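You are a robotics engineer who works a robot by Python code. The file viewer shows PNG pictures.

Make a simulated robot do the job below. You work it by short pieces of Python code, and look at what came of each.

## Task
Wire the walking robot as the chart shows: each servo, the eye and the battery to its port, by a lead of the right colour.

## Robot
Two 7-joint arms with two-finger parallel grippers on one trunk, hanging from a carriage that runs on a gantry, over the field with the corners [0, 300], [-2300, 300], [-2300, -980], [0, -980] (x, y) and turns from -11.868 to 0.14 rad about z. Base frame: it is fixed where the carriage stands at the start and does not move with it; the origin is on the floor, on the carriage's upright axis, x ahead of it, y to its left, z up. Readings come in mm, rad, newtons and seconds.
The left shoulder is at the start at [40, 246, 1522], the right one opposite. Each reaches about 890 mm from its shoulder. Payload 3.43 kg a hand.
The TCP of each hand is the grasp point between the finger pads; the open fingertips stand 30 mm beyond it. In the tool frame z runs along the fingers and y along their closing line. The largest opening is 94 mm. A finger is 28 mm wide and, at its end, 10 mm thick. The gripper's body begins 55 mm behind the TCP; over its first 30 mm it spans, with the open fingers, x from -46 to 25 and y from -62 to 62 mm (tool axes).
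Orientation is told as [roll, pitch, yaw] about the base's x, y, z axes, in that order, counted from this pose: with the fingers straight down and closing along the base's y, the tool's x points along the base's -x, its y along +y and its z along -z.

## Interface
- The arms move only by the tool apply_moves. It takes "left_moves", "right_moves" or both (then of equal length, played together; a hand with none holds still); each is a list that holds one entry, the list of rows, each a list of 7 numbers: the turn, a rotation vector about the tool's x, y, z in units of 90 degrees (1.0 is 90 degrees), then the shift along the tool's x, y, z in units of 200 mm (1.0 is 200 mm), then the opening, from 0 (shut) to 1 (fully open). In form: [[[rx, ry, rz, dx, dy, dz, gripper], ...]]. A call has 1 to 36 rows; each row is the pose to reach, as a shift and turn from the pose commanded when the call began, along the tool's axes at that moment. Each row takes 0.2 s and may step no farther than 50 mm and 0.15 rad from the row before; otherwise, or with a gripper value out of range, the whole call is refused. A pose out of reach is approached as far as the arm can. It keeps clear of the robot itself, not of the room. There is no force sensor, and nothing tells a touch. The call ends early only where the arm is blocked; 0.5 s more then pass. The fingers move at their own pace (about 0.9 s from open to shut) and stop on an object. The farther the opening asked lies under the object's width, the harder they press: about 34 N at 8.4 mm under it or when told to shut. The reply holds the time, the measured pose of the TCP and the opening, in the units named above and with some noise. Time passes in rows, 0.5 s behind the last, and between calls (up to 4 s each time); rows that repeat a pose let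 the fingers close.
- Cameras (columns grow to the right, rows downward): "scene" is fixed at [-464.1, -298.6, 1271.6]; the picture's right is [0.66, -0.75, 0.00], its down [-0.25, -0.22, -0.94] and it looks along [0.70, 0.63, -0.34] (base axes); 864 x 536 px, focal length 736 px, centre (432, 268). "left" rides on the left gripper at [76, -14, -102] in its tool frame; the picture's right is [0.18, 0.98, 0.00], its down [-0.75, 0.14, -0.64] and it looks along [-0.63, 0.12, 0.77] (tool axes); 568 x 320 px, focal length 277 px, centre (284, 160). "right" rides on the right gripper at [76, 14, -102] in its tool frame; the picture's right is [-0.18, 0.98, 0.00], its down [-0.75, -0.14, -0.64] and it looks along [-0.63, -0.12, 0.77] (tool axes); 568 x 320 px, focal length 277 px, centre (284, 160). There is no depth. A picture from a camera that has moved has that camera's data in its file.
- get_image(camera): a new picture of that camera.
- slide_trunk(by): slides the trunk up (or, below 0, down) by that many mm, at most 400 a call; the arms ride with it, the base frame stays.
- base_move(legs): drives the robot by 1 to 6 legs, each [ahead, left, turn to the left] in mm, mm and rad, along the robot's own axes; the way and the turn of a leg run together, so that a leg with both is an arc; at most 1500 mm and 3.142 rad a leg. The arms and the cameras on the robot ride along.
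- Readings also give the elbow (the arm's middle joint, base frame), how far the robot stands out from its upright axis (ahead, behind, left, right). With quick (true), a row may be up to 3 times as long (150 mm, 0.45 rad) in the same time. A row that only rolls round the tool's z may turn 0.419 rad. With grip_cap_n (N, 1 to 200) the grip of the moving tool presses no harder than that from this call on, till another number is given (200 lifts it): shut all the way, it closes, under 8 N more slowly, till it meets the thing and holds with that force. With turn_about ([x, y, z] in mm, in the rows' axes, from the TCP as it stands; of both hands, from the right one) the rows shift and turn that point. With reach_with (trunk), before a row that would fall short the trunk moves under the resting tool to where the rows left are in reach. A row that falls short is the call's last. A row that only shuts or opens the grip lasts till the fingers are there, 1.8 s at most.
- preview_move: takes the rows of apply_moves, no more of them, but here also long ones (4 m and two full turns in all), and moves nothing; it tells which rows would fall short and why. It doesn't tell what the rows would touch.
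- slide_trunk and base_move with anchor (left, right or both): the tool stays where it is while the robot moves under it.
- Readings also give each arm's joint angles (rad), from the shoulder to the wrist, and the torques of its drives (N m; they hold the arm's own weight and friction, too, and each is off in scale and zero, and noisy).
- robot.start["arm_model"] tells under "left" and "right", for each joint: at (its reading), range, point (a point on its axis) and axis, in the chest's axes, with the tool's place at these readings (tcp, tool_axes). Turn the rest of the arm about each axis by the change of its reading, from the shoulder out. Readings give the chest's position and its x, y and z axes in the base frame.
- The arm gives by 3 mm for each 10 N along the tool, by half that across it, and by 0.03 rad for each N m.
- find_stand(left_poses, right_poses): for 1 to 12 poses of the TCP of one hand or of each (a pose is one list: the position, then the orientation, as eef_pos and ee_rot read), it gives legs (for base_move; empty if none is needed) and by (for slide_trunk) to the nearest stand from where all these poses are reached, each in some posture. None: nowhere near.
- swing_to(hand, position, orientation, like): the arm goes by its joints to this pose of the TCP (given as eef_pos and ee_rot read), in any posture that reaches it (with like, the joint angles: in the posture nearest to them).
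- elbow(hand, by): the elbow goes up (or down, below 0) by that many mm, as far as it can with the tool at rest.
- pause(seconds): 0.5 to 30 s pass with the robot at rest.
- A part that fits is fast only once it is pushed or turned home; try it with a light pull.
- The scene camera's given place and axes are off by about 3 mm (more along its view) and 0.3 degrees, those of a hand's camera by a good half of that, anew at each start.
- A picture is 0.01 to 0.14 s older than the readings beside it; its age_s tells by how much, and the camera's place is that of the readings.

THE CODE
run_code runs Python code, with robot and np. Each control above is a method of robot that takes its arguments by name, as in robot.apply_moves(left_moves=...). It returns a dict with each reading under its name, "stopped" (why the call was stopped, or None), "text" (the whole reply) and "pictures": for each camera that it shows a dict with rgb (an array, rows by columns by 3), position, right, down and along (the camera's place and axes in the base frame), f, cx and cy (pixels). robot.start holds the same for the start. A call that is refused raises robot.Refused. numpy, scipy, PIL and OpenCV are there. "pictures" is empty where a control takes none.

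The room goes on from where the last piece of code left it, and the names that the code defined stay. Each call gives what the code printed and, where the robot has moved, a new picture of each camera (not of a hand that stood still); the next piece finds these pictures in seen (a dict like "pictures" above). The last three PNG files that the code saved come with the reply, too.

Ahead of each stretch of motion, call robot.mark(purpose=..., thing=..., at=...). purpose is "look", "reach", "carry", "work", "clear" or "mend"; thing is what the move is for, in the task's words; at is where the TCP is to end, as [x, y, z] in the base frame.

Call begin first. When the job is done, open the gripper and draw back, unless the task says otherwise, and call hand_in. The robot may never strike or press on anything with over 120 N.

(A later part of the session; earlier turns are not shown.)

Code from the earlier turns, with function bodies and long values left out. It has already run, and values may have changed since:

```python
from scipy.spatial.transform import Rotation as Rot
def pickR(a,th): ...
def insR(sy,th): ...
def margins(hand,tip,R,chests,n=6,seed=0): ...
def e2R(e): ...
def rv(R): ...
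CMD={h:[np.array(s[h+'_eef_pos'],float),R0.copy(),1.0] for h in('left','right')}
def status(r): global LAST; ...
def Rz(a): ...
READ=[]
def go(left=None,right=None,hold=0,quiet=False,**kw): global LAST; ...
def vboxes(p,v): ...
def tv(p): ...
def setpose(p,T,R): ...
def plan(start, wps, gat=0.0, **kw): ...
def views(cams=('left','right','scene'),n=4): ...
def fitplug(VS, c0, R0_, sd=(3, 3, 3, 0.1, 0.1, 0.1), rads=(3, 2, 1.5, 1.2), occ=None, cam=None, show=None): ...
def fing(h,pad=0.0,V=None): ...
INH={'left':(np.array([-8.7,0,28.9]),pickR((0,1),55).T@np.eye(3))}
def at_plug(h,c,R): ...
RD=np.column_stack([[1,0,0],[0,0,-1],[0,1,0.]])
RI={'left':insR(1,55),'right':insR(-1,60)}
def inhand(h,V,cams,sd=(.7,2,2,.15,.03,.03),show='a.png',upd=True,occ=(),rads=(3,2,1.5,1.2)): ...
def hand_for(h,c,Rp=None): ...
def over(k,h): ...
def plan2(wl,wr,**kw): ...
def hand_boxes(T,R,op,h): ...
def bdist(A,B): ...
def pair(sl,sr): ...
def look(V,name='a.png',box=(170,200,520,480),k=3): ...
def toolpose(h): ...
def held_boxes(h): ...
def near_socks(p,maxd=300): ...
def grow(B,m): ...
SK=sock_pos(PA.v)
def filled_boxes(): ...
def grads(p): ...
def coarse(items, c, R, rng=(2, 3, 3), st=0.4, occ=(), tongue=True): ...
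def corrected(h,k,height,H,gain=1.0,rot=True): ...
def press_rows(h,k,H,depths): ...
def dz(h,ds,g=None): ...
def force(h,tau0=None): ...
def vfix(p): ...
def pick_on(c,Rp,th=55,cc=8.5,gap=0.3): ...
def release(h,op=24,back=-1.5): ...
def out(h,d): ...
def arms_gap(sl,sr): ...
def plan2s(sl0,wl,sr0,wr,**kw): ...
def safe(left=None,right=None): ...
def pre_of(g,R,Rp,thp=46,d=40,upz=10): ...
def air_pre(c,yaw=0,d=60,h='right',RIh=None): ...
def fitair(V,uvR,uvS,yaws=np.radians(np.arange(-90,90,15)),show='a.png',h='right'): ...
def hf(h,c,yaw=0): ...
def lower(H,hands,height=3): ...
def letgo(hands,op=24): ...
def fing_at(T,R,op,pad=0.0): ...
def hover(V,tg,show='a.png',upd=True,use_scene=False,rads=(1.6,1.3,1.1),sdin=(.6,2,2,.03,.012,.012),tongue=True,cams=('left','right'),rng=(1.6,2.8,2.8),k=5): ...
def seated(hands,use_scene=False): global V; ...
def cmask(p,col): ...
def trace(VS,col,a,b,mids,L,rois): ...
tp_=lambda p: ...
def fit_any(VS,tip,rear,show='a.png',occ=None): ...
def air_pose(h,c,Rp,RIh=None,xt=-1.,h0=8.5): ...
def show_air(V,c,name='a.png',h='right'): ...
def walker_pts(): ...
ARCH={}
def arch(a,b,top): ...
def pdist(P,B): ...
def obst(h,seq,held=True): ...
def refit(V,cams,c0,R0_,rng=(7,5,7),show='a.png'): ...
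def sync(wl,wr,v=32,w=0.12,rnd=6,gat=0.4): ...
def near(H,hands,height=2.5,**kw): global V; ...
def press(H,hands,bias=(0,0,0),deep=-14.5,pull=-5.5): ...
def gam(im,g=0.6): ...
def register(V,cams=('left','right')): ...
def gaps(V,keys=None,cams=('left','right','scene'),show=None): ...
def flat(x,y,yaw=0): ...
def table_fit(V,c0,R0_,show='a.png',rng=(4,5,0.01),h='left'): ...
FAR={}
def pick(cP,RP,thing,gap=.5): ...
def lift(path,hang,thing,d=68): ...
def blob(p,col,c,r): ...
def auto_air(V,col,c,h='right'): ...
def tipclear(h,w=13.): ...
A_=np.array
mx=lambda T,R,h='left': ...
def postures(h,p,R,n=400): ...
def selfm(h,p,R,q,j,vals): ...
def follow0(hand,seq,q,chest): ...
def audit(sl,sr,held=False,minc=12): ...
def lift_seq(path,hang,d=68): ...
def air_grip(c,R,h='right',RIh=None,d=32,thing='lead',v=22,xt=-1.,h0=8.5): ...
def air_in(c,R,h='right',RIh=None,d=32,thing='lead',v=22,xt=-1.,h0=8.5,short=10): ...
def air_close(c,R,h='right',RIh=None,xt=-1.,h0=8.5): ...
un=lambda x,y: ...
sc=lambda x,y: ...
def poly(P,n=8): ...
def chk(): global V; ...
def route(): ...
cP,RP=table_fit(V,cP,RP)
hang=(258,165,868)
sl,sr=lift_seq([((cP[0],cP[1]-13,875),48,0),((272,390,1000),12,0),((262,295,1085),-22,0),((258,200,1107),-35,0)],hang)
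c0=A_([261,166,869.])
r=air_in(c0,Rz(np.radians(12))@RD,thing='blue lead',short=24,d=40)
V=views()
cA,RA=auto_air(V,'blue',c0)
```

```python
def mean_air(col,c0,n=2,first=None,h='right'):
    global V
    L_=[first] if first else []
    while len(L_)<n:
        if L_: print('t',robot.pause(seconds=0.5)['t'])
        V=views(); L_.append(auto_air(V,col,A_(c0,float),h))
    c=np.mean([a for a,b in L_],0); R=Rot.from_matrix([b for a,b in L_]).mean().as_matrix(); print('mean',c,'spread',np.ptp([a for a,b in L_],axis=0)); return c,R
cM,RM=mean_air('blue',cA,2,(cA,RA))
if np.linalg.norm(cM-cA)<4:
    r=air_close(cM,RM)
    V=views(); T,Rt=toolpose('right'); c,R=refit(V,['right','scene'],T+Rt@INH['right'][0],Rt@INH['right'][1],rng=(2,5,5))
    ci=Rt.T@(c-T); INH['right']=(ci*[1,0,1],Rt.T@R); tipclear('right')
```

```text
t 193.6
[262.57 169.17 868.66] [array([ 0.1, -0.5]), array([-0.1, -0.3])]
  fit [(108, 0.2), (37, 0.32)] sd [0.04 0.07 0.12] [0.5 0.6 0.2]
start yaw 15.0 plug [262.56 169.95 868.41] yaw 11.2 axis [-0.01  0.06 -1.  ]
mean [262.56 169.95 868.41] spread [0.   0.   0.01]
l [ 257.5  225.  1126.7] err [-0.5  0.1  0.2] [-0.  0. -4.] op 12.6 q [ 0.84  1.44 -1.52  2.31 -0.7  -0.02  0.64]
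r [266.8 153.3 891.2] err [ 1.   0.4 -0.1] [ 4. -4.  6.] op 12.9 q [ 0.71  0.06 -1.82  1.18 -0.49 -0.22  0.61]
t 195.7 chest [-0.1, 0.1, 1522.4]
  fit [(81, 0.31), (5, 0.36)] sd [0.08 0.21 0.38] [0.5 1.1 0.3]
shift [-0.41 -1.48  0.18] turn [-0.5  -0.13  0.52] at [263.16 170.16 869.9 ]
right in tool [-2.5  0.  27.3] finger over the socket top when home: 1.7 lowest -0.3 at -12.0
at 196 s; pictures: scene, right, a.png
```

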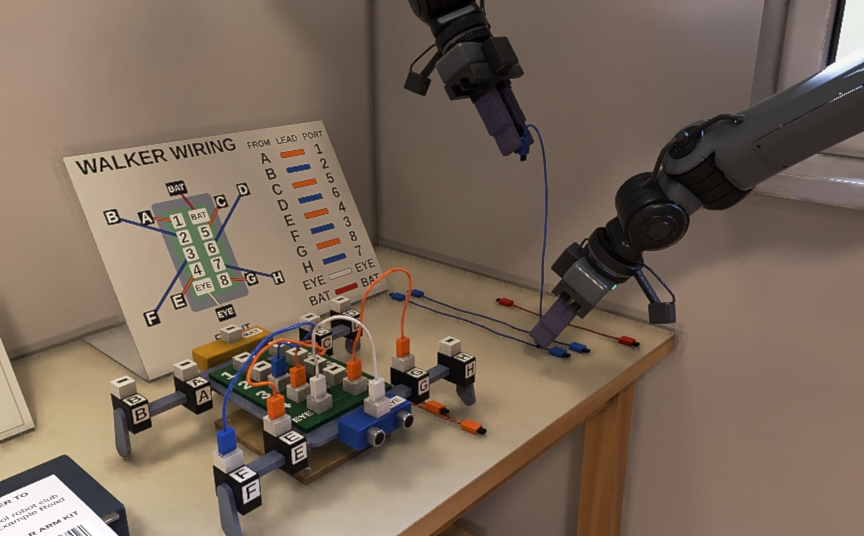

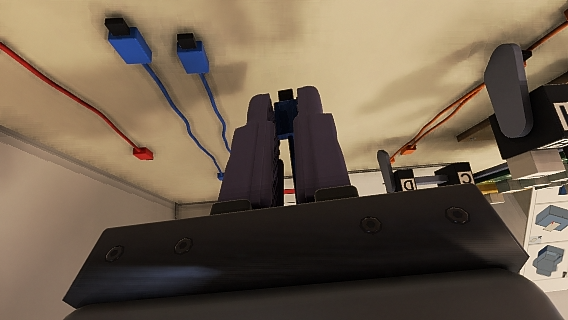

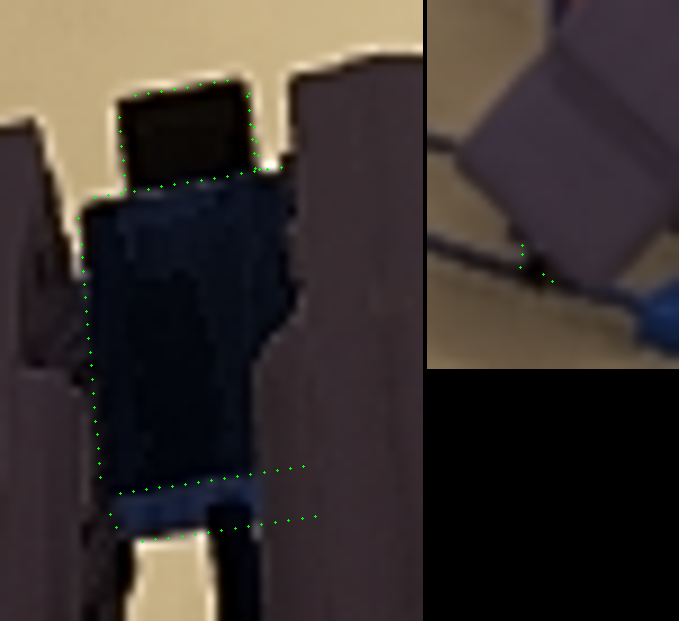

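```python
tg={'left':'7','right':'H'}
wl=[hf('left',(190,262,1060)),hf('left',(80,275,1000)),hf('left',(3,260,963)),hf('left',over('7',22))]
wr=[hf('right',(248,180,930),.08),hf('right',(185,188,966)),hf('right',(125,191,965)),hf('right',over('H',22))]
sl,sr=sync(wl,wr,v=30,rnd=5); audit(sl,sr,True); safe(sl,sr)
robot.mark(purpose='carry',thing='blue lead to 7 and H',at=sl[-1][0].tolist())
r=go(left=sl,right=sr)
```

```text
left 14 True margin 0.20 j4 {'wallx': 188, 'wally': 62, 'sill': 208, 'chart': 152, 'table': 110, 'walker': 17}
left walker [215 200 182 165 148 132 118  98  82  71  60  41  29  24]
right 14 True margin 0.47 j2 {'wallx': 149, 'wally': 506, 'sill': 61, 'chart': 342, 'table': 48, 'walker': 27}
right walker [110 111 110 107 100  91  82  73  63  53  43  34  27  24]
hands gap [108 102  98  94  95  99 107 104 105 104 103 102 100  99] 
plug dist [228 209 187 170 157 147 141 139 139 139 139 138 136 135]
both: every row is in reach
arms gap [114 112 106 102 102 103 106 113 119 120 117 112 107 104]
l [-10.6 275.4 960.4] err [-0.2  0.4  1. ] [-0. -2. -3.] op 12.6 q [ 0.29  1.34 -2.08  2.    0.23 -0.02 -0.04]
r [113.7 174.4 969.8] err [ 2.4 -1.5 -0.3] [-1.  0.  8.] op 12.9 q [ 0.6   0.09 -1.91  1.68 -0.4  -0.83  0.9 ]
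t 199.0 chest [-0.1, -1.0, 1521.6]
at 199 s; pictures: scene, right, left
```

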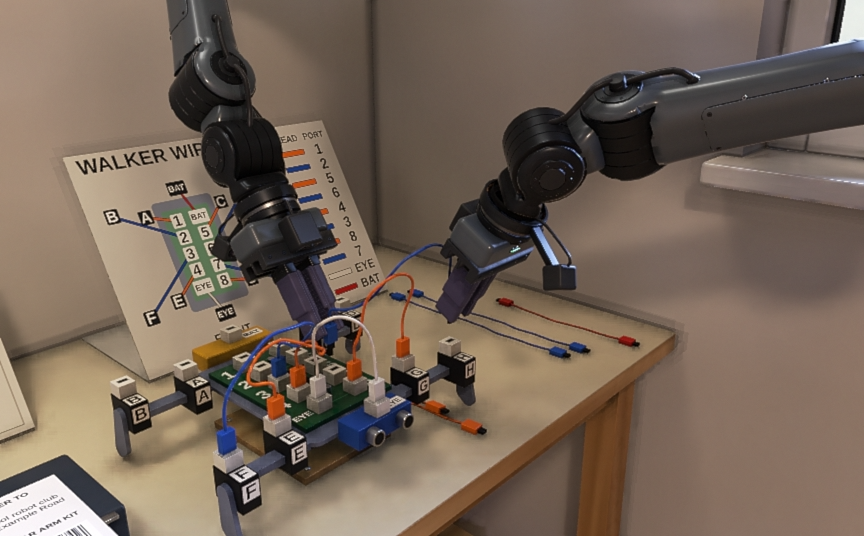

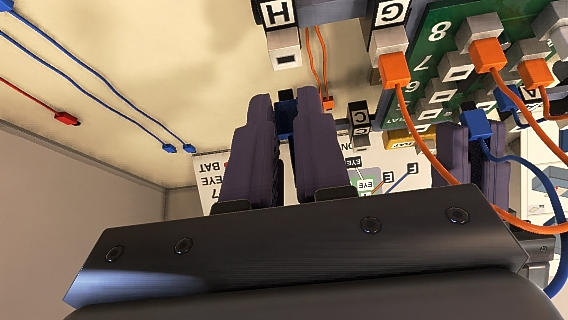

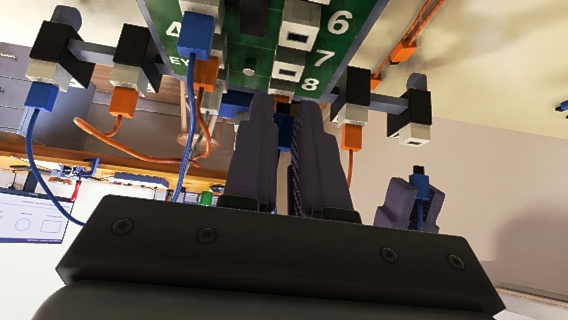

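```python
V=views(); H=hover(V,tg,sdin=(.6,2,2,.05,.012,.012),use_scene=True); tipclear('left'); tipclear('right')
```

```text
fit [(1031, 0.3), (1297, 0.31), (49, 0.13)] d [array([-0.3,  1.8, -0.1,  0. ,  0.9, -0.1]), array([ 0.4,  1.9, -0.1,  1.5,  0.2, -1.9])]
left 7 tip-slot [-0.29  3.07 23.22] tilt [-1.1 -1.1 -0.5] inhand change [-0.09 -0.3   1.26] [-1.1  0.3 -1.1] sd [0.05 0.04 0.09]
right H tip-slot [ 2.44  1.32 21.  ] tilt [-0.7 -0.5  0.1] inhand change [-0.43  0.63  1.13] [-0.7  0.3 -0.6] sd [0.05 0.06 0.11]
left in tool [-8.3 -0.1 29.2] finger over the socket top when home: 2.9 lowest -2.7 at 17.3
right in tool [-3.1  0.4 28.4] finger over the socket top when home: 2.7 lowest 0.1 at -13.0
at 199 s; pictures: a.png
```

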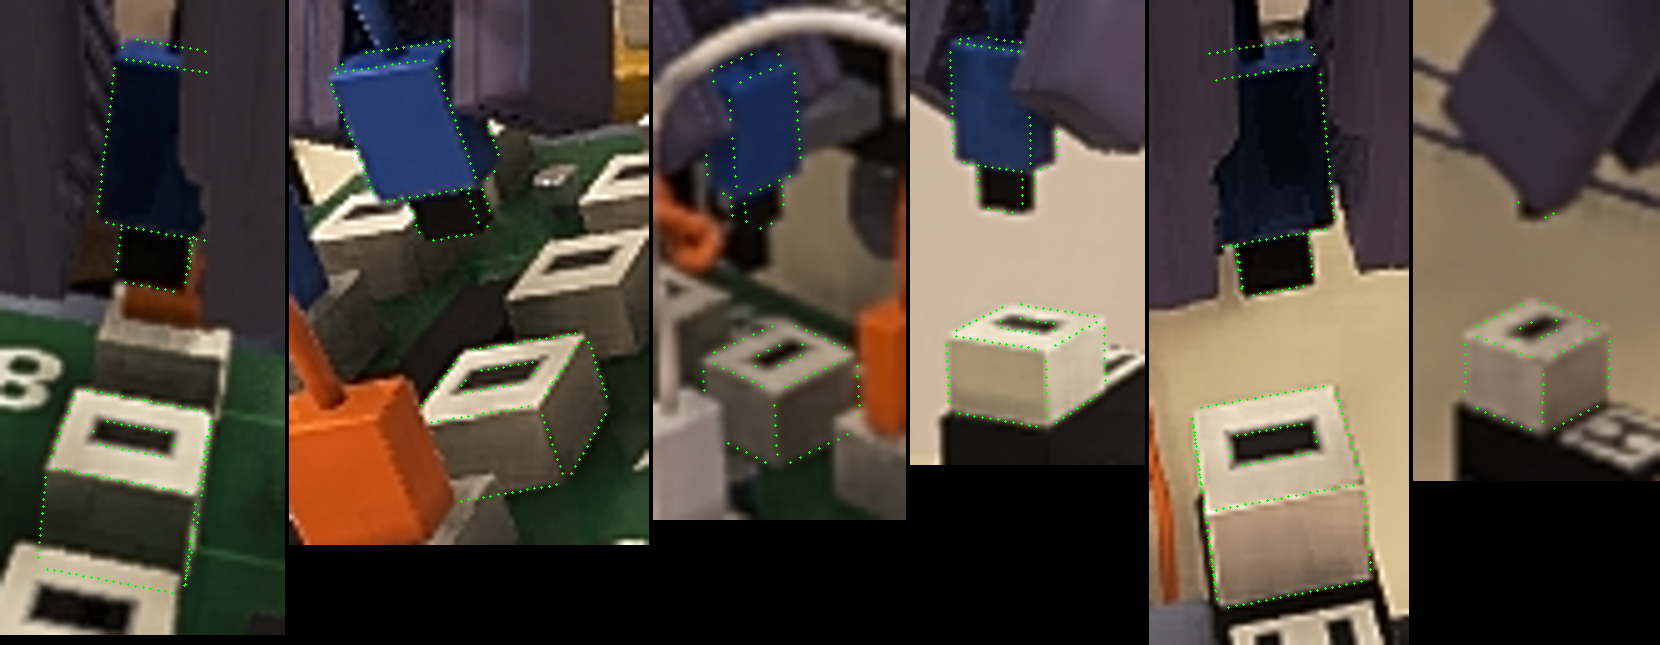

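```python
H=near(H,['left','right'])
```

```text
l [-10.2 271.  941.1] err [-0.7 -0.2  2. ] [ 1. -1. -2.] op 12.6 q [ 0.28  1.28 -2.06  1.94  0.22 -0.05  0.01]
r [111.  172.9 951.3] err [ 1.8 -1.2 -0.1] [3. 3. 1.] op 12.9 q [ 0.59  0.09 -1.95  1.63 -0.32 -0.78  0.85]
t 200.3 chest [-0.2, -0.9, 1521.6]
  fit [(1120, 0.33), (1152, 0.32)] d [array([ 0.9,  1.2, -0.8, -0.7,  1.6,  0.1]), array([-0.1,  0.9, -0.7, -0.4,  1. , -0.4])]
left 7 tip-slot [ 0.75 -1.33  2.73] tilt [-0.1 -0.2 -0. ] inhand change [ 0.02  0.05 -0.15] [-0.2 -0.  -0.3] sd [0.04 0.04 0.09]
right H tip-slot [-1.11 -0.65  2.19] tilt [-0.1  0.1 -0.7] inhand change [-0.01 -0.04 -0.03] [-0.2  0.3 -0.1] sd [0.04 0.06 0.1 ]
at 200 s; pictures: scene, right, left, a.png
```

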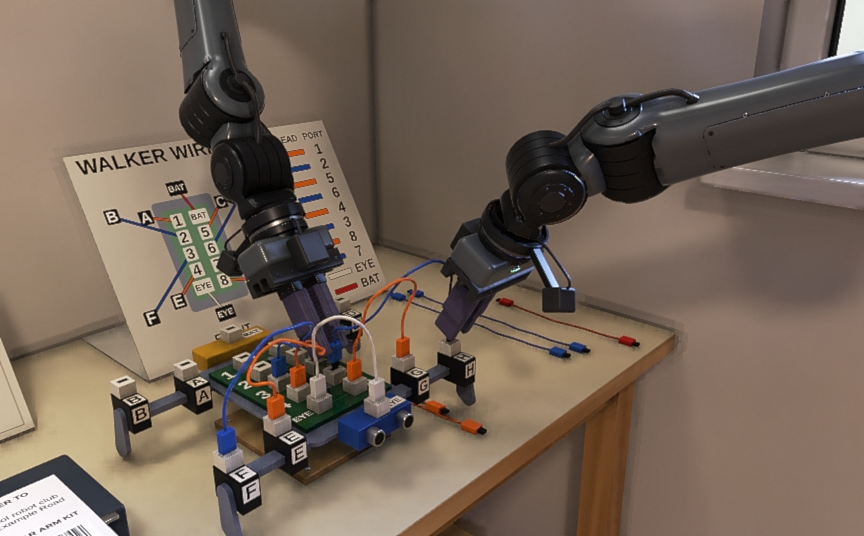

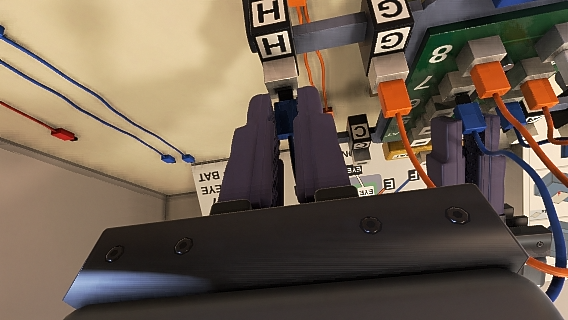

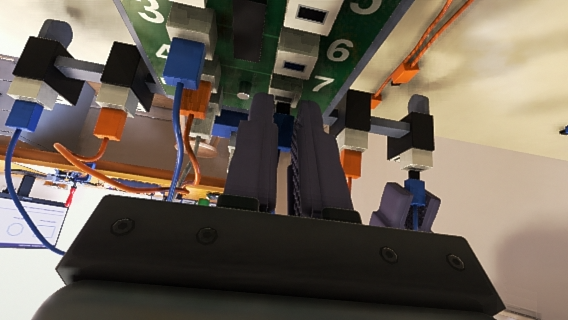

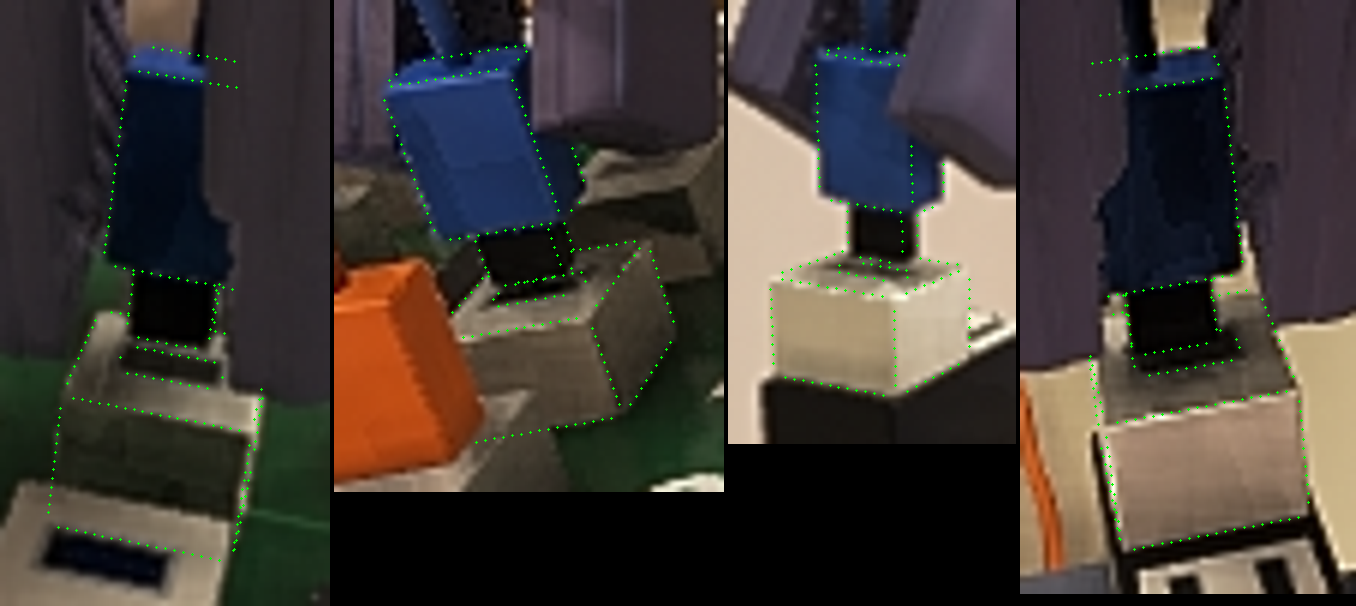

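```python
ok=press(H,['left','right'],pull=-6.3); print(ok)
if ok: chk()
```

```text
entered (cmd -6) {'left': -7.0, 'right': -2.9} [-7.1, -3.6]
pressed {'left': -10.2, 'right': -8.8} [-27.0, -11.9]
pulled (cmd -6.3) {'left': -8.0, 'right': -8.7} [-1.4, -3.4]
True
7 gap ['l 0.40(0.08)', 'r 0.29(0.07)', 's 0.25(0.16)']
H gap ['l 0.27(0.08)', 'r 0.23(0.09)']
at 203 s; pictures: scene, right, left, a.png
```

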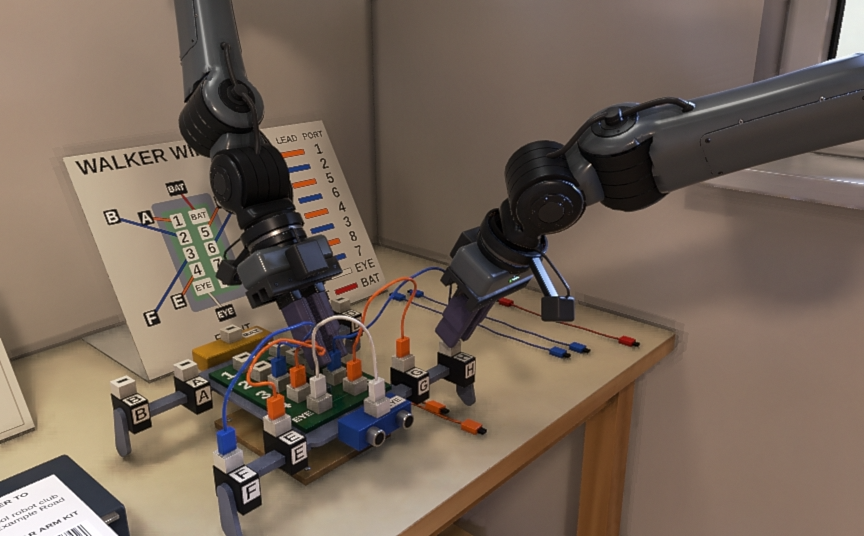

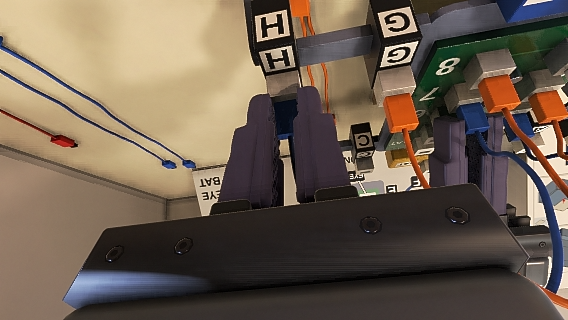

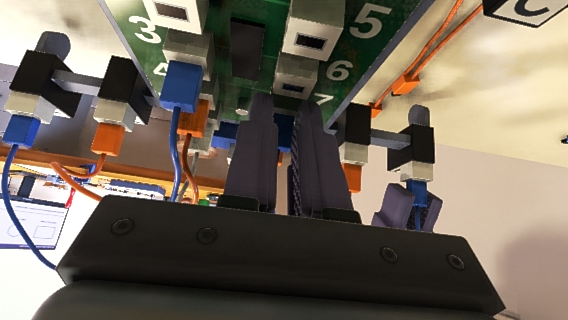

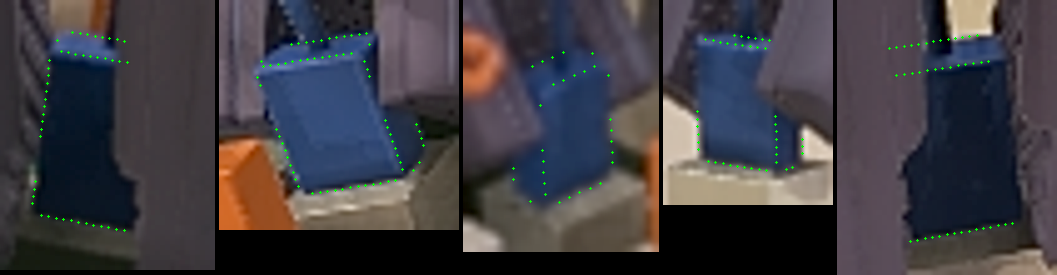

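```python
print(RI['right'],RI['left'],RD)
ch=A_(LAST['chest position']); print(LAST['left_elbow'],LAST['right_elbow'])
chs=A_([[x,y,z] for x in(0,-80) for y in(0,30,60,90,120) for z in(1470,1522,1570)],float)
res={}
for k in('A','B','C','D','bat'):
    res[k]=np.minimum(*[margins('right',SK[k]+[0,0,hh],RI['right'],chs,n=5)[0] for hh in(8,45)])
for i,c in enumerate(chs): print(c,{k:round(float(v[i]),2) for k,v in res.items()})
```

```text
[[ 0.   -1.   -0.  ]
 [-0.87 -0.    0.5 ]
 [-0.5   0.   -0.87]] [[ 0.    1.   -0.  ]
 [ 0.82 -0.   -0.57]
 [-0.57  0.   -0.82]] [[ 1.  0.  0.]
 [ 0.  0.  1.]
 [ 0. -1.  0.]]
[55.5, 557.7, 1391.6] [219.5, -242.1, 1232.8]
[   0.    0. 1470.] {'A': 0.01, 'B': -1.0, 'C': 0.06, 'D': 0.0, 'bat': -1.0}
[   0.    0. 1522.] {'A': -1.0, 'B': -1.0, 'C': 0.02, 'D': -1.0, 'bat': -1.0}
[   0.    0. 1570.] {'A': -1.0, 'B': -1.0, 'C': -1.0, 'D': -1.0, 'bat': -1.0}
[   0.   30. 1470.] {'A': 0.11, 'B': 0.02, 'C': 0.16, 'D': 0.11, 'bat': 0.01}
[   0.   30. 1522.] {'A': 0.07, 'B': -1.0, 'C': 0.13, 'D': 0.07, 'bat': -1.0}
[   0.   30. 1570.] {'A': -1.0, 'B': -1.0, 'C': 0.06, 'D': -1.0, 'bat': -1.0}
[   0.   60. 1470.] {'A': 0.21, 'B': 0.12, 'C': 0.26, 'D': 0.2, 'bat': 0.11}
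[   0.   60. 1522.] {'A': 0.18, 'B': 0.07, 'C': 0.23, 'D': 0.17, 'bat': 0.07}
[   0.   60. 1570.] {'A': 0.11, 'B': -1.0, 'C': 0.18, 'D': 0.11, 'bat': -1.0}
[   0.   90. 1470.] {'A': 0.29, 'B': 0.22, 'C': 0.35, 'D': 0.29, 'bat': 0.21}
[   0.   90. 1522.] {'A': 0.28, 'B': 0.18, 'C': 0.33, 'D': 0.27, 'bat': 0.18}
[   0.   90. 1570.] {'A': 0.22, 'B': 0.1, 'C': 0.27, 'D': 0.22, 'bat': 0.12}
[   0.  120. 1470.] {'A': 0.38, 'B': 0.31, 'C': 0.43, 'D': 0.37, 'bat': 0.29}
[   0.  120. 1522.] {'A': 0.37, 'B': 0.28, 'C': 0.42, 'D': 0.37, 'bat': 0.28}
[   0.  120. 1570.] {'A': 0.31, 'B': 0.22, 'C': 0.36, 'D': 0.31, 'bat': 0.22}
[ -80.    0. 1470.] {'A': 0.05, 'B': -1.0, 'C': 0.05, 'D': -1.0, 'bat': -1.0}
[ -80.    0. 1522.] {'A': 0.0, 'B': -1.0, 'C': -1.0, 'D': -1.0, 'bat': -1.0}
[ -80.    0. 1570.] {'A': -1.0, 'B': -1.0, 'C': -1.0, 'D': -1.0, 'bat': -1.0}
[ -80.   30. 1470.] {'A': 0.15, 'B': 0.07, 'C': 0.15, 'D': 0.07, 'bat': 0.02}
[ -80.   30. 1522.] {'A': 0.12, 'B': 0.03, 'C': 0.11, 'D': 0.02, 'bat': -1.0}
[ -80.   30. 1570.] {'A': 0.04, 'B': -1.0, 'C': 0.04, 'D': -1.0, 'bat': -1.0}
[ -80.   60. 1470.] {'A': 0.24, 'B': 0.17, 'C': 0.24, 'D': 0.17, 'bat': 0.13}
[ -80.   60. 1522.] {'A': 0.22, 'B': 0.14, 'C': 0.21, 'D': 0.13, 'bat': 0.09}
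[ -80.   60. 1570.] {'A': 0.16, 'B': 0.07, 'C': 0.16, 'D': 0.06, 'bat': 0.01}
[ -80.   90. 1470.] {'A': 0.33, 'B': 0.26, 'C': 0.32, 'D': 0.26, 'bat': 0.22}
[ -80.   90. 1522.] {'A': 0.31, 'B': 0.24, 'C': 0.3, 'D': 0.23, 'bat': 0.19}
[ -80.   90. 1570.] {'A': 0.27, 'B': 0.19, 'C': 0.26, 'D': 0.18, 'bat': 0.13}
[ -80.  120. 1470.] {'A': 0.41, 'B': 0.34, 'C': 0.4, 'D': 0.32, 'bat': 0.31}
[ -80.  120. 1522.] {'A': 0.4, 'B': 0.33, 'C': 0.4, 'D': 0.33, 'bat': 0.29}
[ -80.  120. 1570.] {'A': 0.36, 'B': 0.29, 'C': 0.35, 'D': 0.28, 'bat': 0.24}
at 203 s; pictures: none, as the robot has not moved
```

```python
print(max(a['left_elbow'][1] for a in READ), [(a['t'],a['left_elbow']) for a in READ[-9:]])
chs=A_([[x,35,z] for x in(0,-40,-80) for z in(1380,1420,1460,1500)],float)
Lp=lambda c:(A_(c,float)+RI['left']@[9.2,0,0])
for lean in(30,35):
    Rr=insR(-1,90-lean); res={}
    for k in('A','B','C','D'):
        res[k]=np.minimum(*[margins('right',SK[k]+[0,0,hh],Rr,chs,n=5)[0] for hh in(8,45)])
    if lean==30:
        res['BAT']=margins('right',SK['BAT']+[0,0,30],Rr,chs,n=5)[0]
        res['Llift']=margins('left',Lp([258,200,1107]),RI['left'],chs,n=5)[0]
        res['Lport']=margins('left',Lp([-10,282,990]),RI['left'],chs,n=5)[0]
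        res['Lhigh']=margins('left',Lp([20,330,1060]),RI['left'],chs,n=5)[0]
    print('lean',lean,np.degrees(np.arcsin(Rr[1,2])))
    for i,c in enumerate(chs): print(c,{k:round(float(v[i]),2) for k,v in res.items()})
```

```text
580.8 [(183.6, [220.3, 368.3, 1263.6]), (187.6, [95.6, 577.4, 1475.8]), (190.6, [98.6, 579.2, 1472.4]), (195.7, [98.6, 579.2, 1472.4]), (199.0, [55.3, 569.9, 1420.3]), (200.3, [60.6, 561.9, 1400.5]), (201.8, [58.5, 562.8, 1392.7]), (202.7, [62.1, 558.4, 1389.8]), (203.4, [55.5, 557.7, 1391.6])]
lean 30 29.999999999999996
[   0.   35. 1380.] {'A': 0.07, 'B': 0.04, 'C': 0.16, 'D': 0.09, 'BAT': 0.21, 'Llift': -1.0, 'Lport': -1.0, 'Lhigh': -1.0}
[   0.   35. 1420.] {'A': 0.11, 'B': 0.05, 'C': 0.18, 'D': 0.12, 'BAT': 0.23, 'Llift': -1.0, 'Lport': 0.05, 'Lhigh': -1.0}
[   0.   35. 1460.] {'A': 0.13, 'B': 0.04, 'C': 0.18, 'D': 0.13, 'BAT': 0.23, 'Llift': 0.06, 'Lport': 0.16, 'Lhigh': 0.05}
[   0.   35. 1500.] {'A': 0.11, 'B': 0.0, 'C': 0.16, 'D': 0.11, 'BAT': 0.22, 'Llift': 0.13, 'Lport': 0.28, 'Lhigh': 0.15}
[ -40.   35. 1380.] {'A': 0.08, 'B': 0.04, 'C': 0.14, 'D': 0.06, 'BAT': 0.21, 'Llift': 0.04, 'Lport': -1.0, 'Lhigh': -1.0}
[ -40.   35. 1420.] {'A': 0.13, 'B': 0.06, 'C': 0.17, 'D': 0.09, 'BAT': 0.24, 'Llift': 0.08, 'Lport': 0.04, 'Lhigh': -1.0}
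[ -40.   35. 1460.] {'A': 0.15, 'B': 0.07, 'C': 0.18, 'D': 0.11, 'BAT': 0.24, 'Llift': 0.15, 'Lport': 0.15, 'Lhigh': 0.05}
[ -40.   35. 1500.] {'A': 0.13, 'B': 0.04, 'C': 0.16, 'D': 0.09, 'BAT': 0.23, 'Llift': 0.24, 'Lport': 0.27, 'Lhigh': 0.15}
[ -80.   35. 1380.] {'A': 0.12, 'B': 0.03, 'C': 0.11, 'D': 0.04, 'BAT': 0.21, 'Llift': 0.16, 'Lport': -1.0, 'Lhigh': -1.0}
[ -80.   35. 1420.] {'A': 0.15, 'B': 0.08, 'C': 0.15, 'D': 0.07, 'BAT': 0.23, 'Llift': 0.21, 'Lport': 0.04, 'Lhigh': -1.0}
[ -80.   35. 1460.] {'A': 0.16, 'B': 0.09, 'C': 0.16, 'D': 0.09, 'BAT': 0.23, 'Llift': 0.27, 'Lport': 0.16, 'Lhigh': 0.08}
[ -80.   35. 1500.] {'A': 0.15, 'B': 0.07, 'C': 0.15, 'D': 0.07, 'BAT': 0.22, 'Llift': 0.35, 'Lport': 0.28, 'Lhigh': 0.16}
lean 35 35.0
[   0.   35. 1380.] {'A': 0.15, 'B': 0.11, 'C': 0.21, 'D': 0.15}
[   0.   35. 1420.] {'A': 0.18, 'B': 0.12, 'C': 0.23, 'D': 0.17}
[   0.   35. 1460.] {'A': 0.19, 'B': 0.1, 'C': 0.22, 'D': 0.17}
[   0.   35. 1500.] {'A': 0.16, 'B': 0.06, 'C': 0.21, 'D': 0.15}
[ -40.   35. 1380.] {'A': 0.15, 'B': 0.11, 'C': 0.19, 'D': 0.12}
[ -40.   35. 1420.] {'A': 0.19, 'B': 0.13, 'C': 0.22, 'D': 0.15}
[ -40.   35. 1460.] {'A': 0.2, 'B': 0.13, 'C': 0.23, 'D': 0.16}
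[ -40.   35. 1500.] {'A': 0.18, 'B': 0.1, 'C': 0.21, 'D': 0.14}
[ -80.   35. 1380.] {'A': 0.18, 'B': 0.11, 'C': 0.17, 'D': 0.11}
[ -80.   35. 1420.] {'A': 0.21, 'B': 0.14, 'C': 0.2, 'D': 0.14}
[ -80.   35. 1460.] {'A': 0.22, 'B': 0.15, 'C': 0.22, 'D': 0.15}
[ -80.   35. 1500.] {'A': 0.2, 'B': 0.12, 'C': 0.19, 'D': 0.12}
at 203 s; pictures: none, as the robot has not moved
```

```python
ARCH['H7']=poly([[-10,250,920],[-10,244,940],[0,222,948],[40,215,985],[80,205,1012],[108,195,995],[111,192,930]],4)
ARCH['G8']=arch('8','G',1015)
cP,RP=FAR['b320']; gL,RL=pick_on(cP,RP,gap=.5); preL,Rp_=pre_of(gL,RL,RP)
DB=A_([-40,38,-30.])
def route():
    wl=[out('left',60),(A_([70,365,1005.]),pickR((0,1),-25),None),(A_([230,385,985.]),pickR((0,1),10),None),(preL-DB,Rp_,None)]
    wr=[out('right',55),(A_([160,85,995.]),RI['right'],None),(A_([230,30,970.]),RI['right'],None),(A_([285,-5,945.]),RI['right'],44)]
    return sync(wl,wr,v=40,rnd=5)
sl,sr=route(); audit(sl,sr); safe(sl,sr)
letgo(['left','right'],op=23)
sl,sr=route(); safe(sl,sr)
robot.mark(purpose='reach',thing='blue lead',at=preL.tolist())
r=go(left=sl,right=sr)
def rebase(r,hands=('left','right')):
    global LAST,ch
    for h in hands:
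        e=A_(LAST[h+'_eef_pos'])-CMD[h][0]; dRr=e2R(r[h+'_ee_rot'])@e2R(LAST[h+'_ee_rot']).T
        print(h,'moved',A_(r[h+'_eef_pos'])-A_(LAST[h+'_eef_pos']),(rv(dRr)*1000).round(1))
    print('chest',LAST['chest position'],r['chest position'],r['chest axes'],r['robot x, y, heading'],r['stopped'])
R0_=LAST
r1=robot.base_move(legs=[[-40,38,0]]); rebase(r1)
```

```text
left 17 True margin 0.12 j5 {'wallx': 44, 'wally': 62, 'sill': 96, 'chart': 119, 'table': 67, 'walker': 0}
left walker [  4  31  53  56  62  60  57  60  76  96 114 130 146 155 166 176 181]
left H7 [  8  28  58  89 122 141 153 154 160 167 173 175 174 181 191 200 205]
right 17 True margin 0.52 j2 {'wallx': 148, 'wally': 514, 'sill': 69, 'chart': 345, 'table': 104, 'walker': 11}
right walker [  4  30  54  72  92 102 104 112 122 133 143 152 161 170 179 186 189]
right H7 [  7  15  38  63  88 106 114 128 143 157 169 180 190 201 211 218 221]
hands gap [106 126 159 195 231 250 264 277 280 283 278 261 238 217 201 192 189] 
plug dist [141 159 189 223 255 272 285 299 314 330 342 353 364 376 387 394 398]
both: every row is in reach
arms gap [117 143 176 211 244 259 271 275 280 285 280 263 246 230 214 197 190]
l [356.4 385.2 915.1] err [ 0.8 -1.8 -0.1] [-4.  2. -5.] op 22.5 q [ 0.91  0.45 -1.96  1.15 -1.44 -0.81  1.09]
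r [286.2  -4.2 943.5] err [ 1.2  0.8 -1.5] [ 0. -7.  4.] op 43.7 q [ 0.84  0.53 -1.86  1.71 -0.45 -0.37  0.78]
t 208.3 chest [-0.2, 0.2, 1523.3]
left moved [-40.2  37.7  -0.8] [0. 0. 0.]
right moved [-40.8  36.7   0.9] [ 4.   4.3 -1.5]
chest [-0.2, 0.2, 1523.3] [-40.2, 36.3, 1523.7] [[1.0, -0.0001, -0.0003], [0.0001, 1.0, 0.0003], [0.0003, -0.0003, 1.0]] [-42.1, 37.6, 0.001] None
at 210 s; pictures: scene, right, left
```

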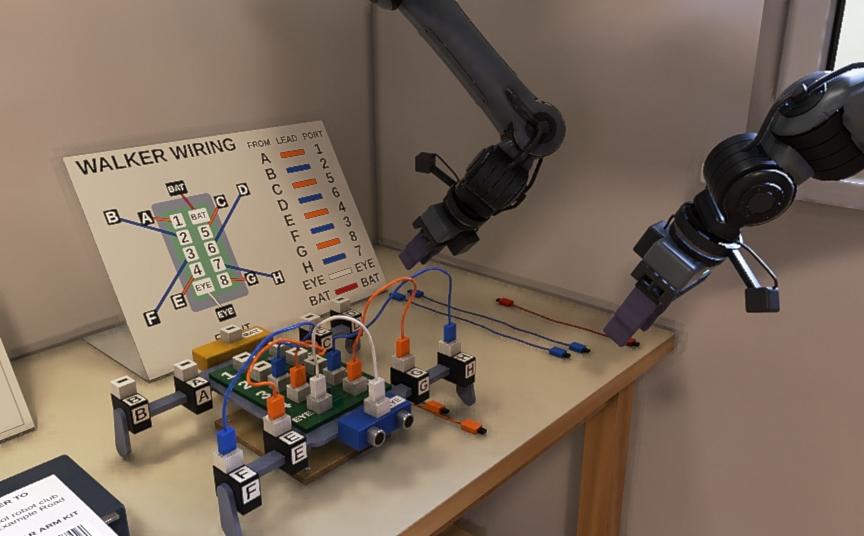

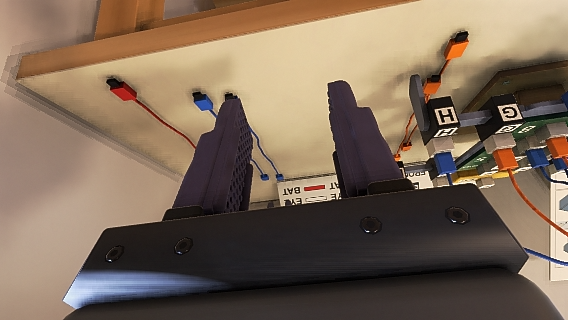

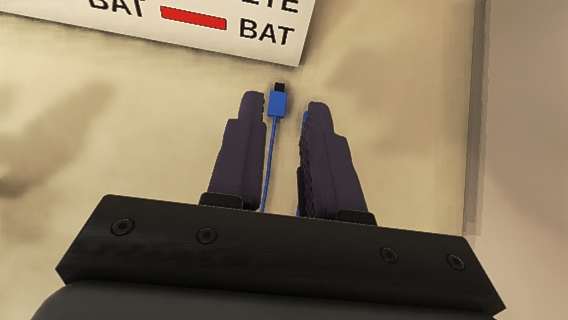

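```python
r2=robot.slide_trunk(by=-30); rebase(r2)
for h in CMD: CMD[h][0]=CMD[h][0]+[-40.3,37.3,-30]
status(r2); READ.append({k:v for k,v in r2.items() if k!='pictures'}); ch=A_(LAST['chest position']); CHEST=ch.copy()
V=views(); cP,RP=table_fit(V,cP,RP); print(FAR['b320'][0]); print({h:(V[h]['Tc']-V[h]['T']).round(1) for h in('left','right')})
```

```text
left moved [-40.4  36.5 -30.1] [-0.  -1.4  0.6]
right moved [-38.8  35.6 -28.7] [ 4.   4.3 -1.5]
chest [-0.2, 0.2, 1523.3] [-40.5, 35.5, 1493.1] [[1.0, -0.0001, 0.0001], [0.0001, 1.0, 0.0], [-0.0001, 0.0, 1.0]] [-42.3, 37.7, 0.001] None
l [316.  421.7 885. ] err [ 0.7 -2.6 -0.2] [-4.  1. -4.] op 22.5 q [ 0.91  0.46 -1.96  1.15 -1.44 -0.81  1.09]
r [247.4  31.4 914.8] err [ 2.7 -0.9 -0.2] [ 4. -3.  3.] op 43.7 q [ 0.84  0.53 -1.86  1.71 -0.45 -0.37  0.78]
t 210.6 chest [-40.5, 35.5, 1493.1]
  fit [(106, 0.23)] sd [0.04 0.05 0.05] [0.1 0.1 0.3]
plug [315.94 472.56 823.82] yaw -0.5
[315.46 473.38 823.83]
{'left': array([-0.6,  1.6, -0.1]), 'right': array([-2.1, -1.2,  0.5])}
at 211 s; pictures: scene, right, left, a.png
```

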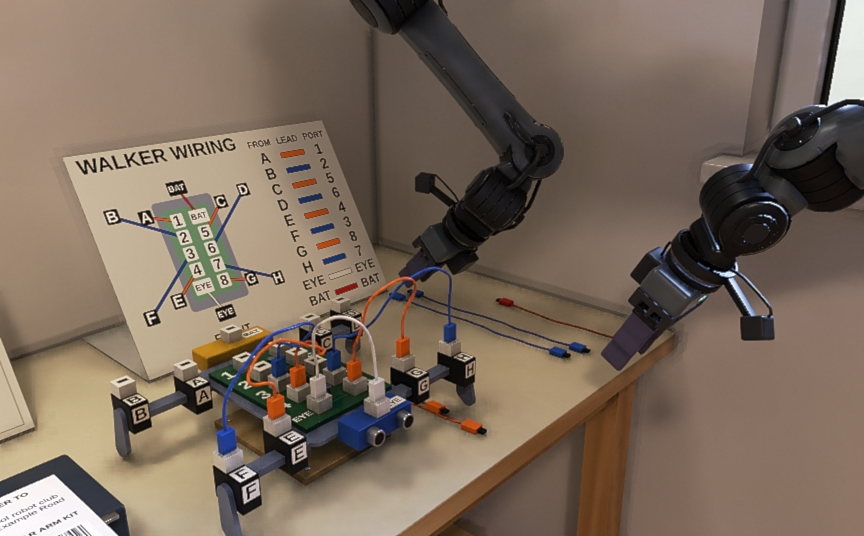

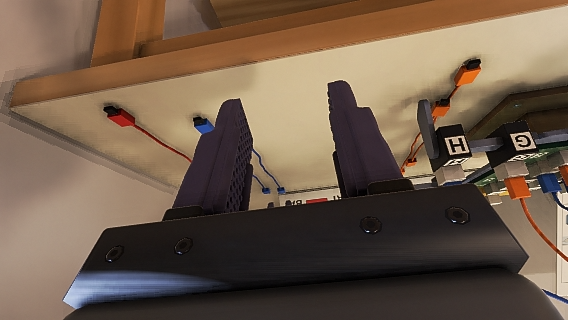

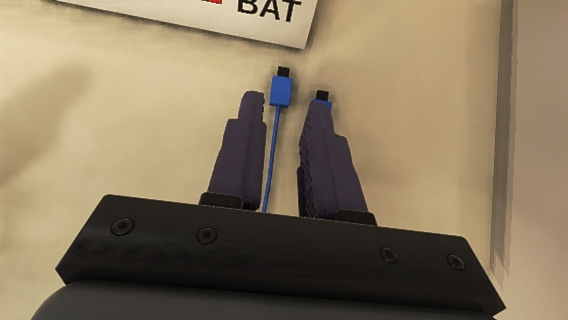

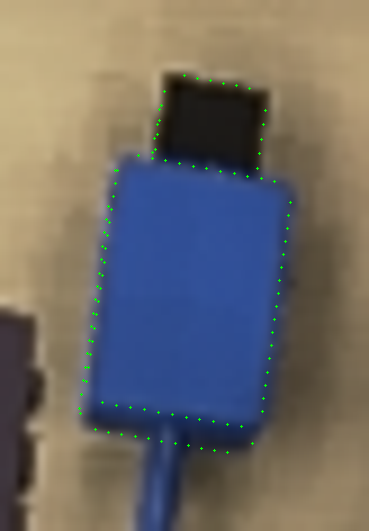

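```python
for h in CMD: CMD[h][0]=CMD[h][0]+[0.2,-0.8,0]
RI30=RI['right'].copy(); RI['right']=insR(-1,55)
COL='blue'
r=pick(cP,RP,'blue lead'); assert 11.5<r['left_opening']<14.2
hang=(270,185,868)
sl,sr=lift_seq([((cP[0],cP[1]-13,875),48,0),((300,400,1000),12,0),((283,310,1085),-22,0),((270,215,1107),-35,0)],hang,d=72)
audit(sl,sr,True); safe(sl,sr)
robot.mark(purpose='carry',thing='blue lead',at=sl[-1][0].tolist())
r=go(left=sl,right=sr); print(r['left_elbow'])
```

```text
l [316.2 453.7 849. ] err [ 0.4 -0.2  0.4] [-9.  4. -2.] op 12.9 q [ 0.81  0.31 -2.03  0.79 -1.33 -0.82  0.96]
r [247.1  31.4 914.5] err [ 2.2 -0.1 -0.5] [ 4. -3.  3.] op 43.7 q [ 0.84  0.53 -1.86  1.71 -0.45 -0.37  0.78]
t 212.5 chest [-40.6, 35.4, 1493.1]
left 17 True margin 0.10 j5 {'wallx': 88, 'wally': 41, 'sill': 154, 'chart': 45, 'table': 14, 'walker': 116}
left walker [135 136 142 152 163 174 179 185 192 199 205 212 222 229 222 219 217]
right 17 True margin 0.73 j3 {'wallx': 169, 'wally': 585, 'sill': 82, 'chart': 399, 'table': 43, 'walker': 104}
right walker [132 132 132 132 132 132 132 132 132 132 132 132 128 122 118 116 116]
hands gap [193 204 217 240 269 296 309 314 318 320 310 296 273 236 203 181 171] 
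plug dist [431 421 409 399 390 382 376 368 359 349 341 333 317 291 270 259 256]
both: every row is in reach
arms gap [204 202 226 254 276 300 313 318 321 322 312 300 278 243 210 188 178]
l [ 269.2  239.5 1126.1] err [-0.8 -0.4 -0.4] [-6.  3. -2.] op 12.8 q [ 1.27  1.31 -1.79  2.26 -0.75  0.04  0.8 ]
r [269.2  95.8 891.1] err [-0.8  0.  -1.5] [ 2. -3.  6.] op 43.7 q [ 0.78  0.36 -1.82  1.47 -0.4  -0.26  0.73]
t 216.4 chest [-40.6, 35.4, 1492.7]
[109.5, 603.4, 1453.7]
at 216 s; pictures: scene, right, left
```

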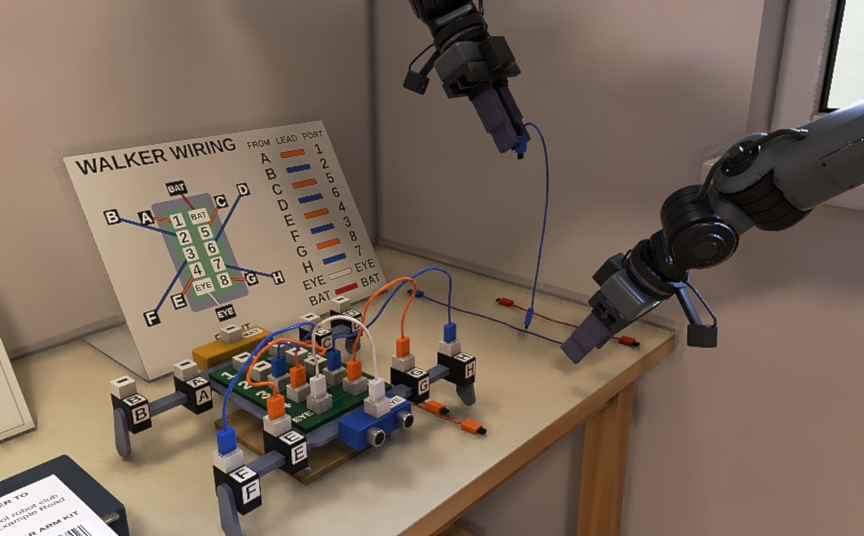

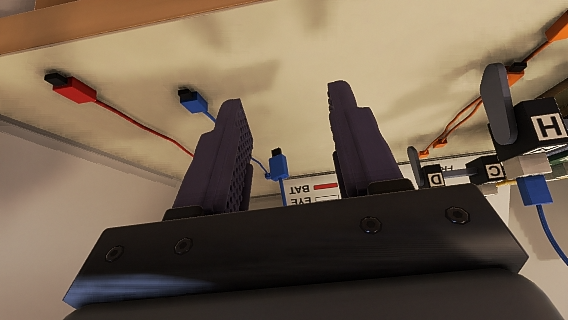

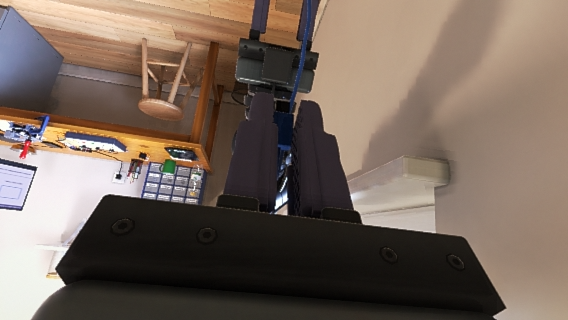

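```python
robot.pause(seconds=2.0)
V=views(); show_air(V,hang,'b.png'); cA,RA=auto_air(V,'blue',A_(hang))
```

```text
right crop (184,30) k3.5; scene crop 483 275 k6 at x=704
[277.48 180.28 868.28] [array([ 0.1, -0.3]), array([ 0. , -0.2])]
  fit [(69, 0.22), (28, 0.42)] sd [0.21 0.1  0.16] [0.7 1.8 0.7]
start yaw 45.0 plug [277.8  182.18 867.73] yaw 24.1 axis [-0.    0.01 -1.  ]
at 220 s; pictures: scene, b.png, a.png
```

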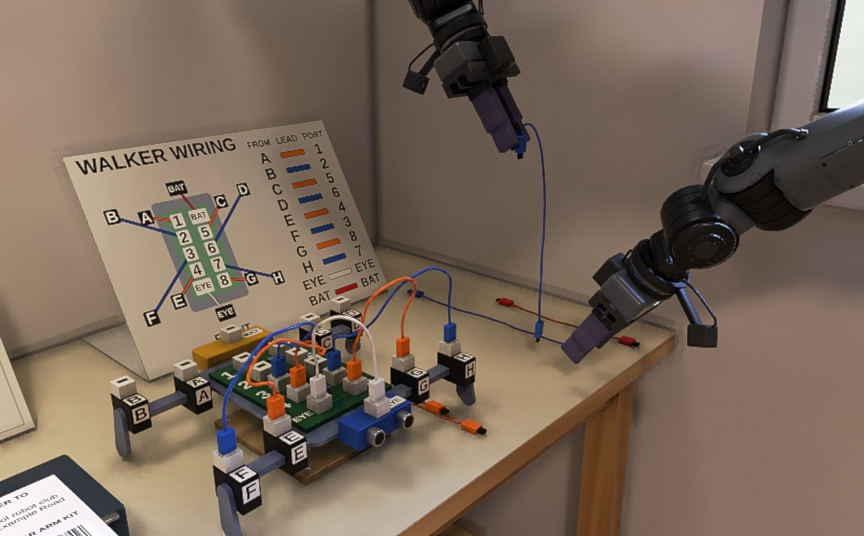

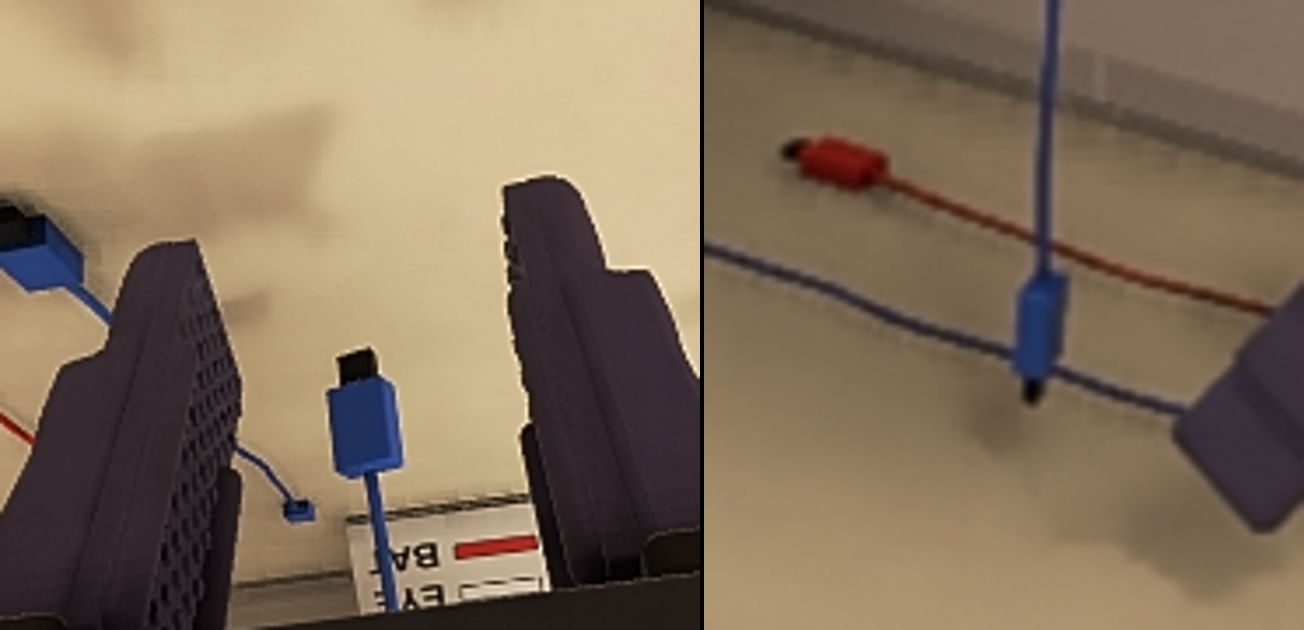

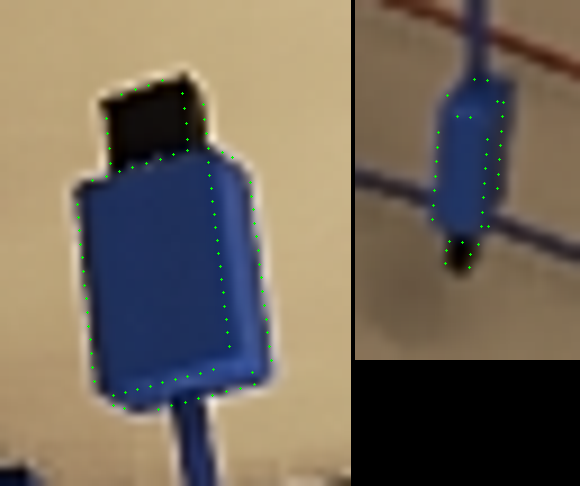

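```python
r=air_in(cA,Rz(np.radians(19))@RD,thing='blue lead',short=22,d=40,h0=10)
V=views(); cA2,RA2=auto_air(V,'blue',cA); print(cA2-cA)
```

```text
right 6 True margin 0.53 j2 {'wallx': 111, 'wally': 537, 'sill': 23, 'chart': 351, 'table': 42, 'walker': 106}
right walker [117 120 125 128 125 124]
l [ 269.   239.9 1126.3] err [-1.   0.  -0.2] [-4.  3. -2.] op 12.8 q [ 1.27  1.31 -1.79  2.26 -0.75  0.04  0.8 ]
r [289.4 146.5 891.7] err [-1.4  2.2 -0. ] [5. 0. 2.] op 43.7 q [ 0.89  0.12 -1.88  1.18 -0.57  0.02  0.59]
t 221.5 chest [-40.6, 35.5, 1493.2]
[276.28 180.13 867.98] [array([ 0.2, -1. ]), array([-0.1, -0.4])]
  fit [(120, 0.19), (31, 0.2)] sd [0.03 0.06 0.12] [0.4 0.5 0.2]
start yaw 15.0 plug [276.28 180.62 868.3 ] yaw 18.5 axis [-0.    0.05 -1.  ]
[-1.53 -1.56  0.57]
at 222 s; pictures: scene, right, a.png
```

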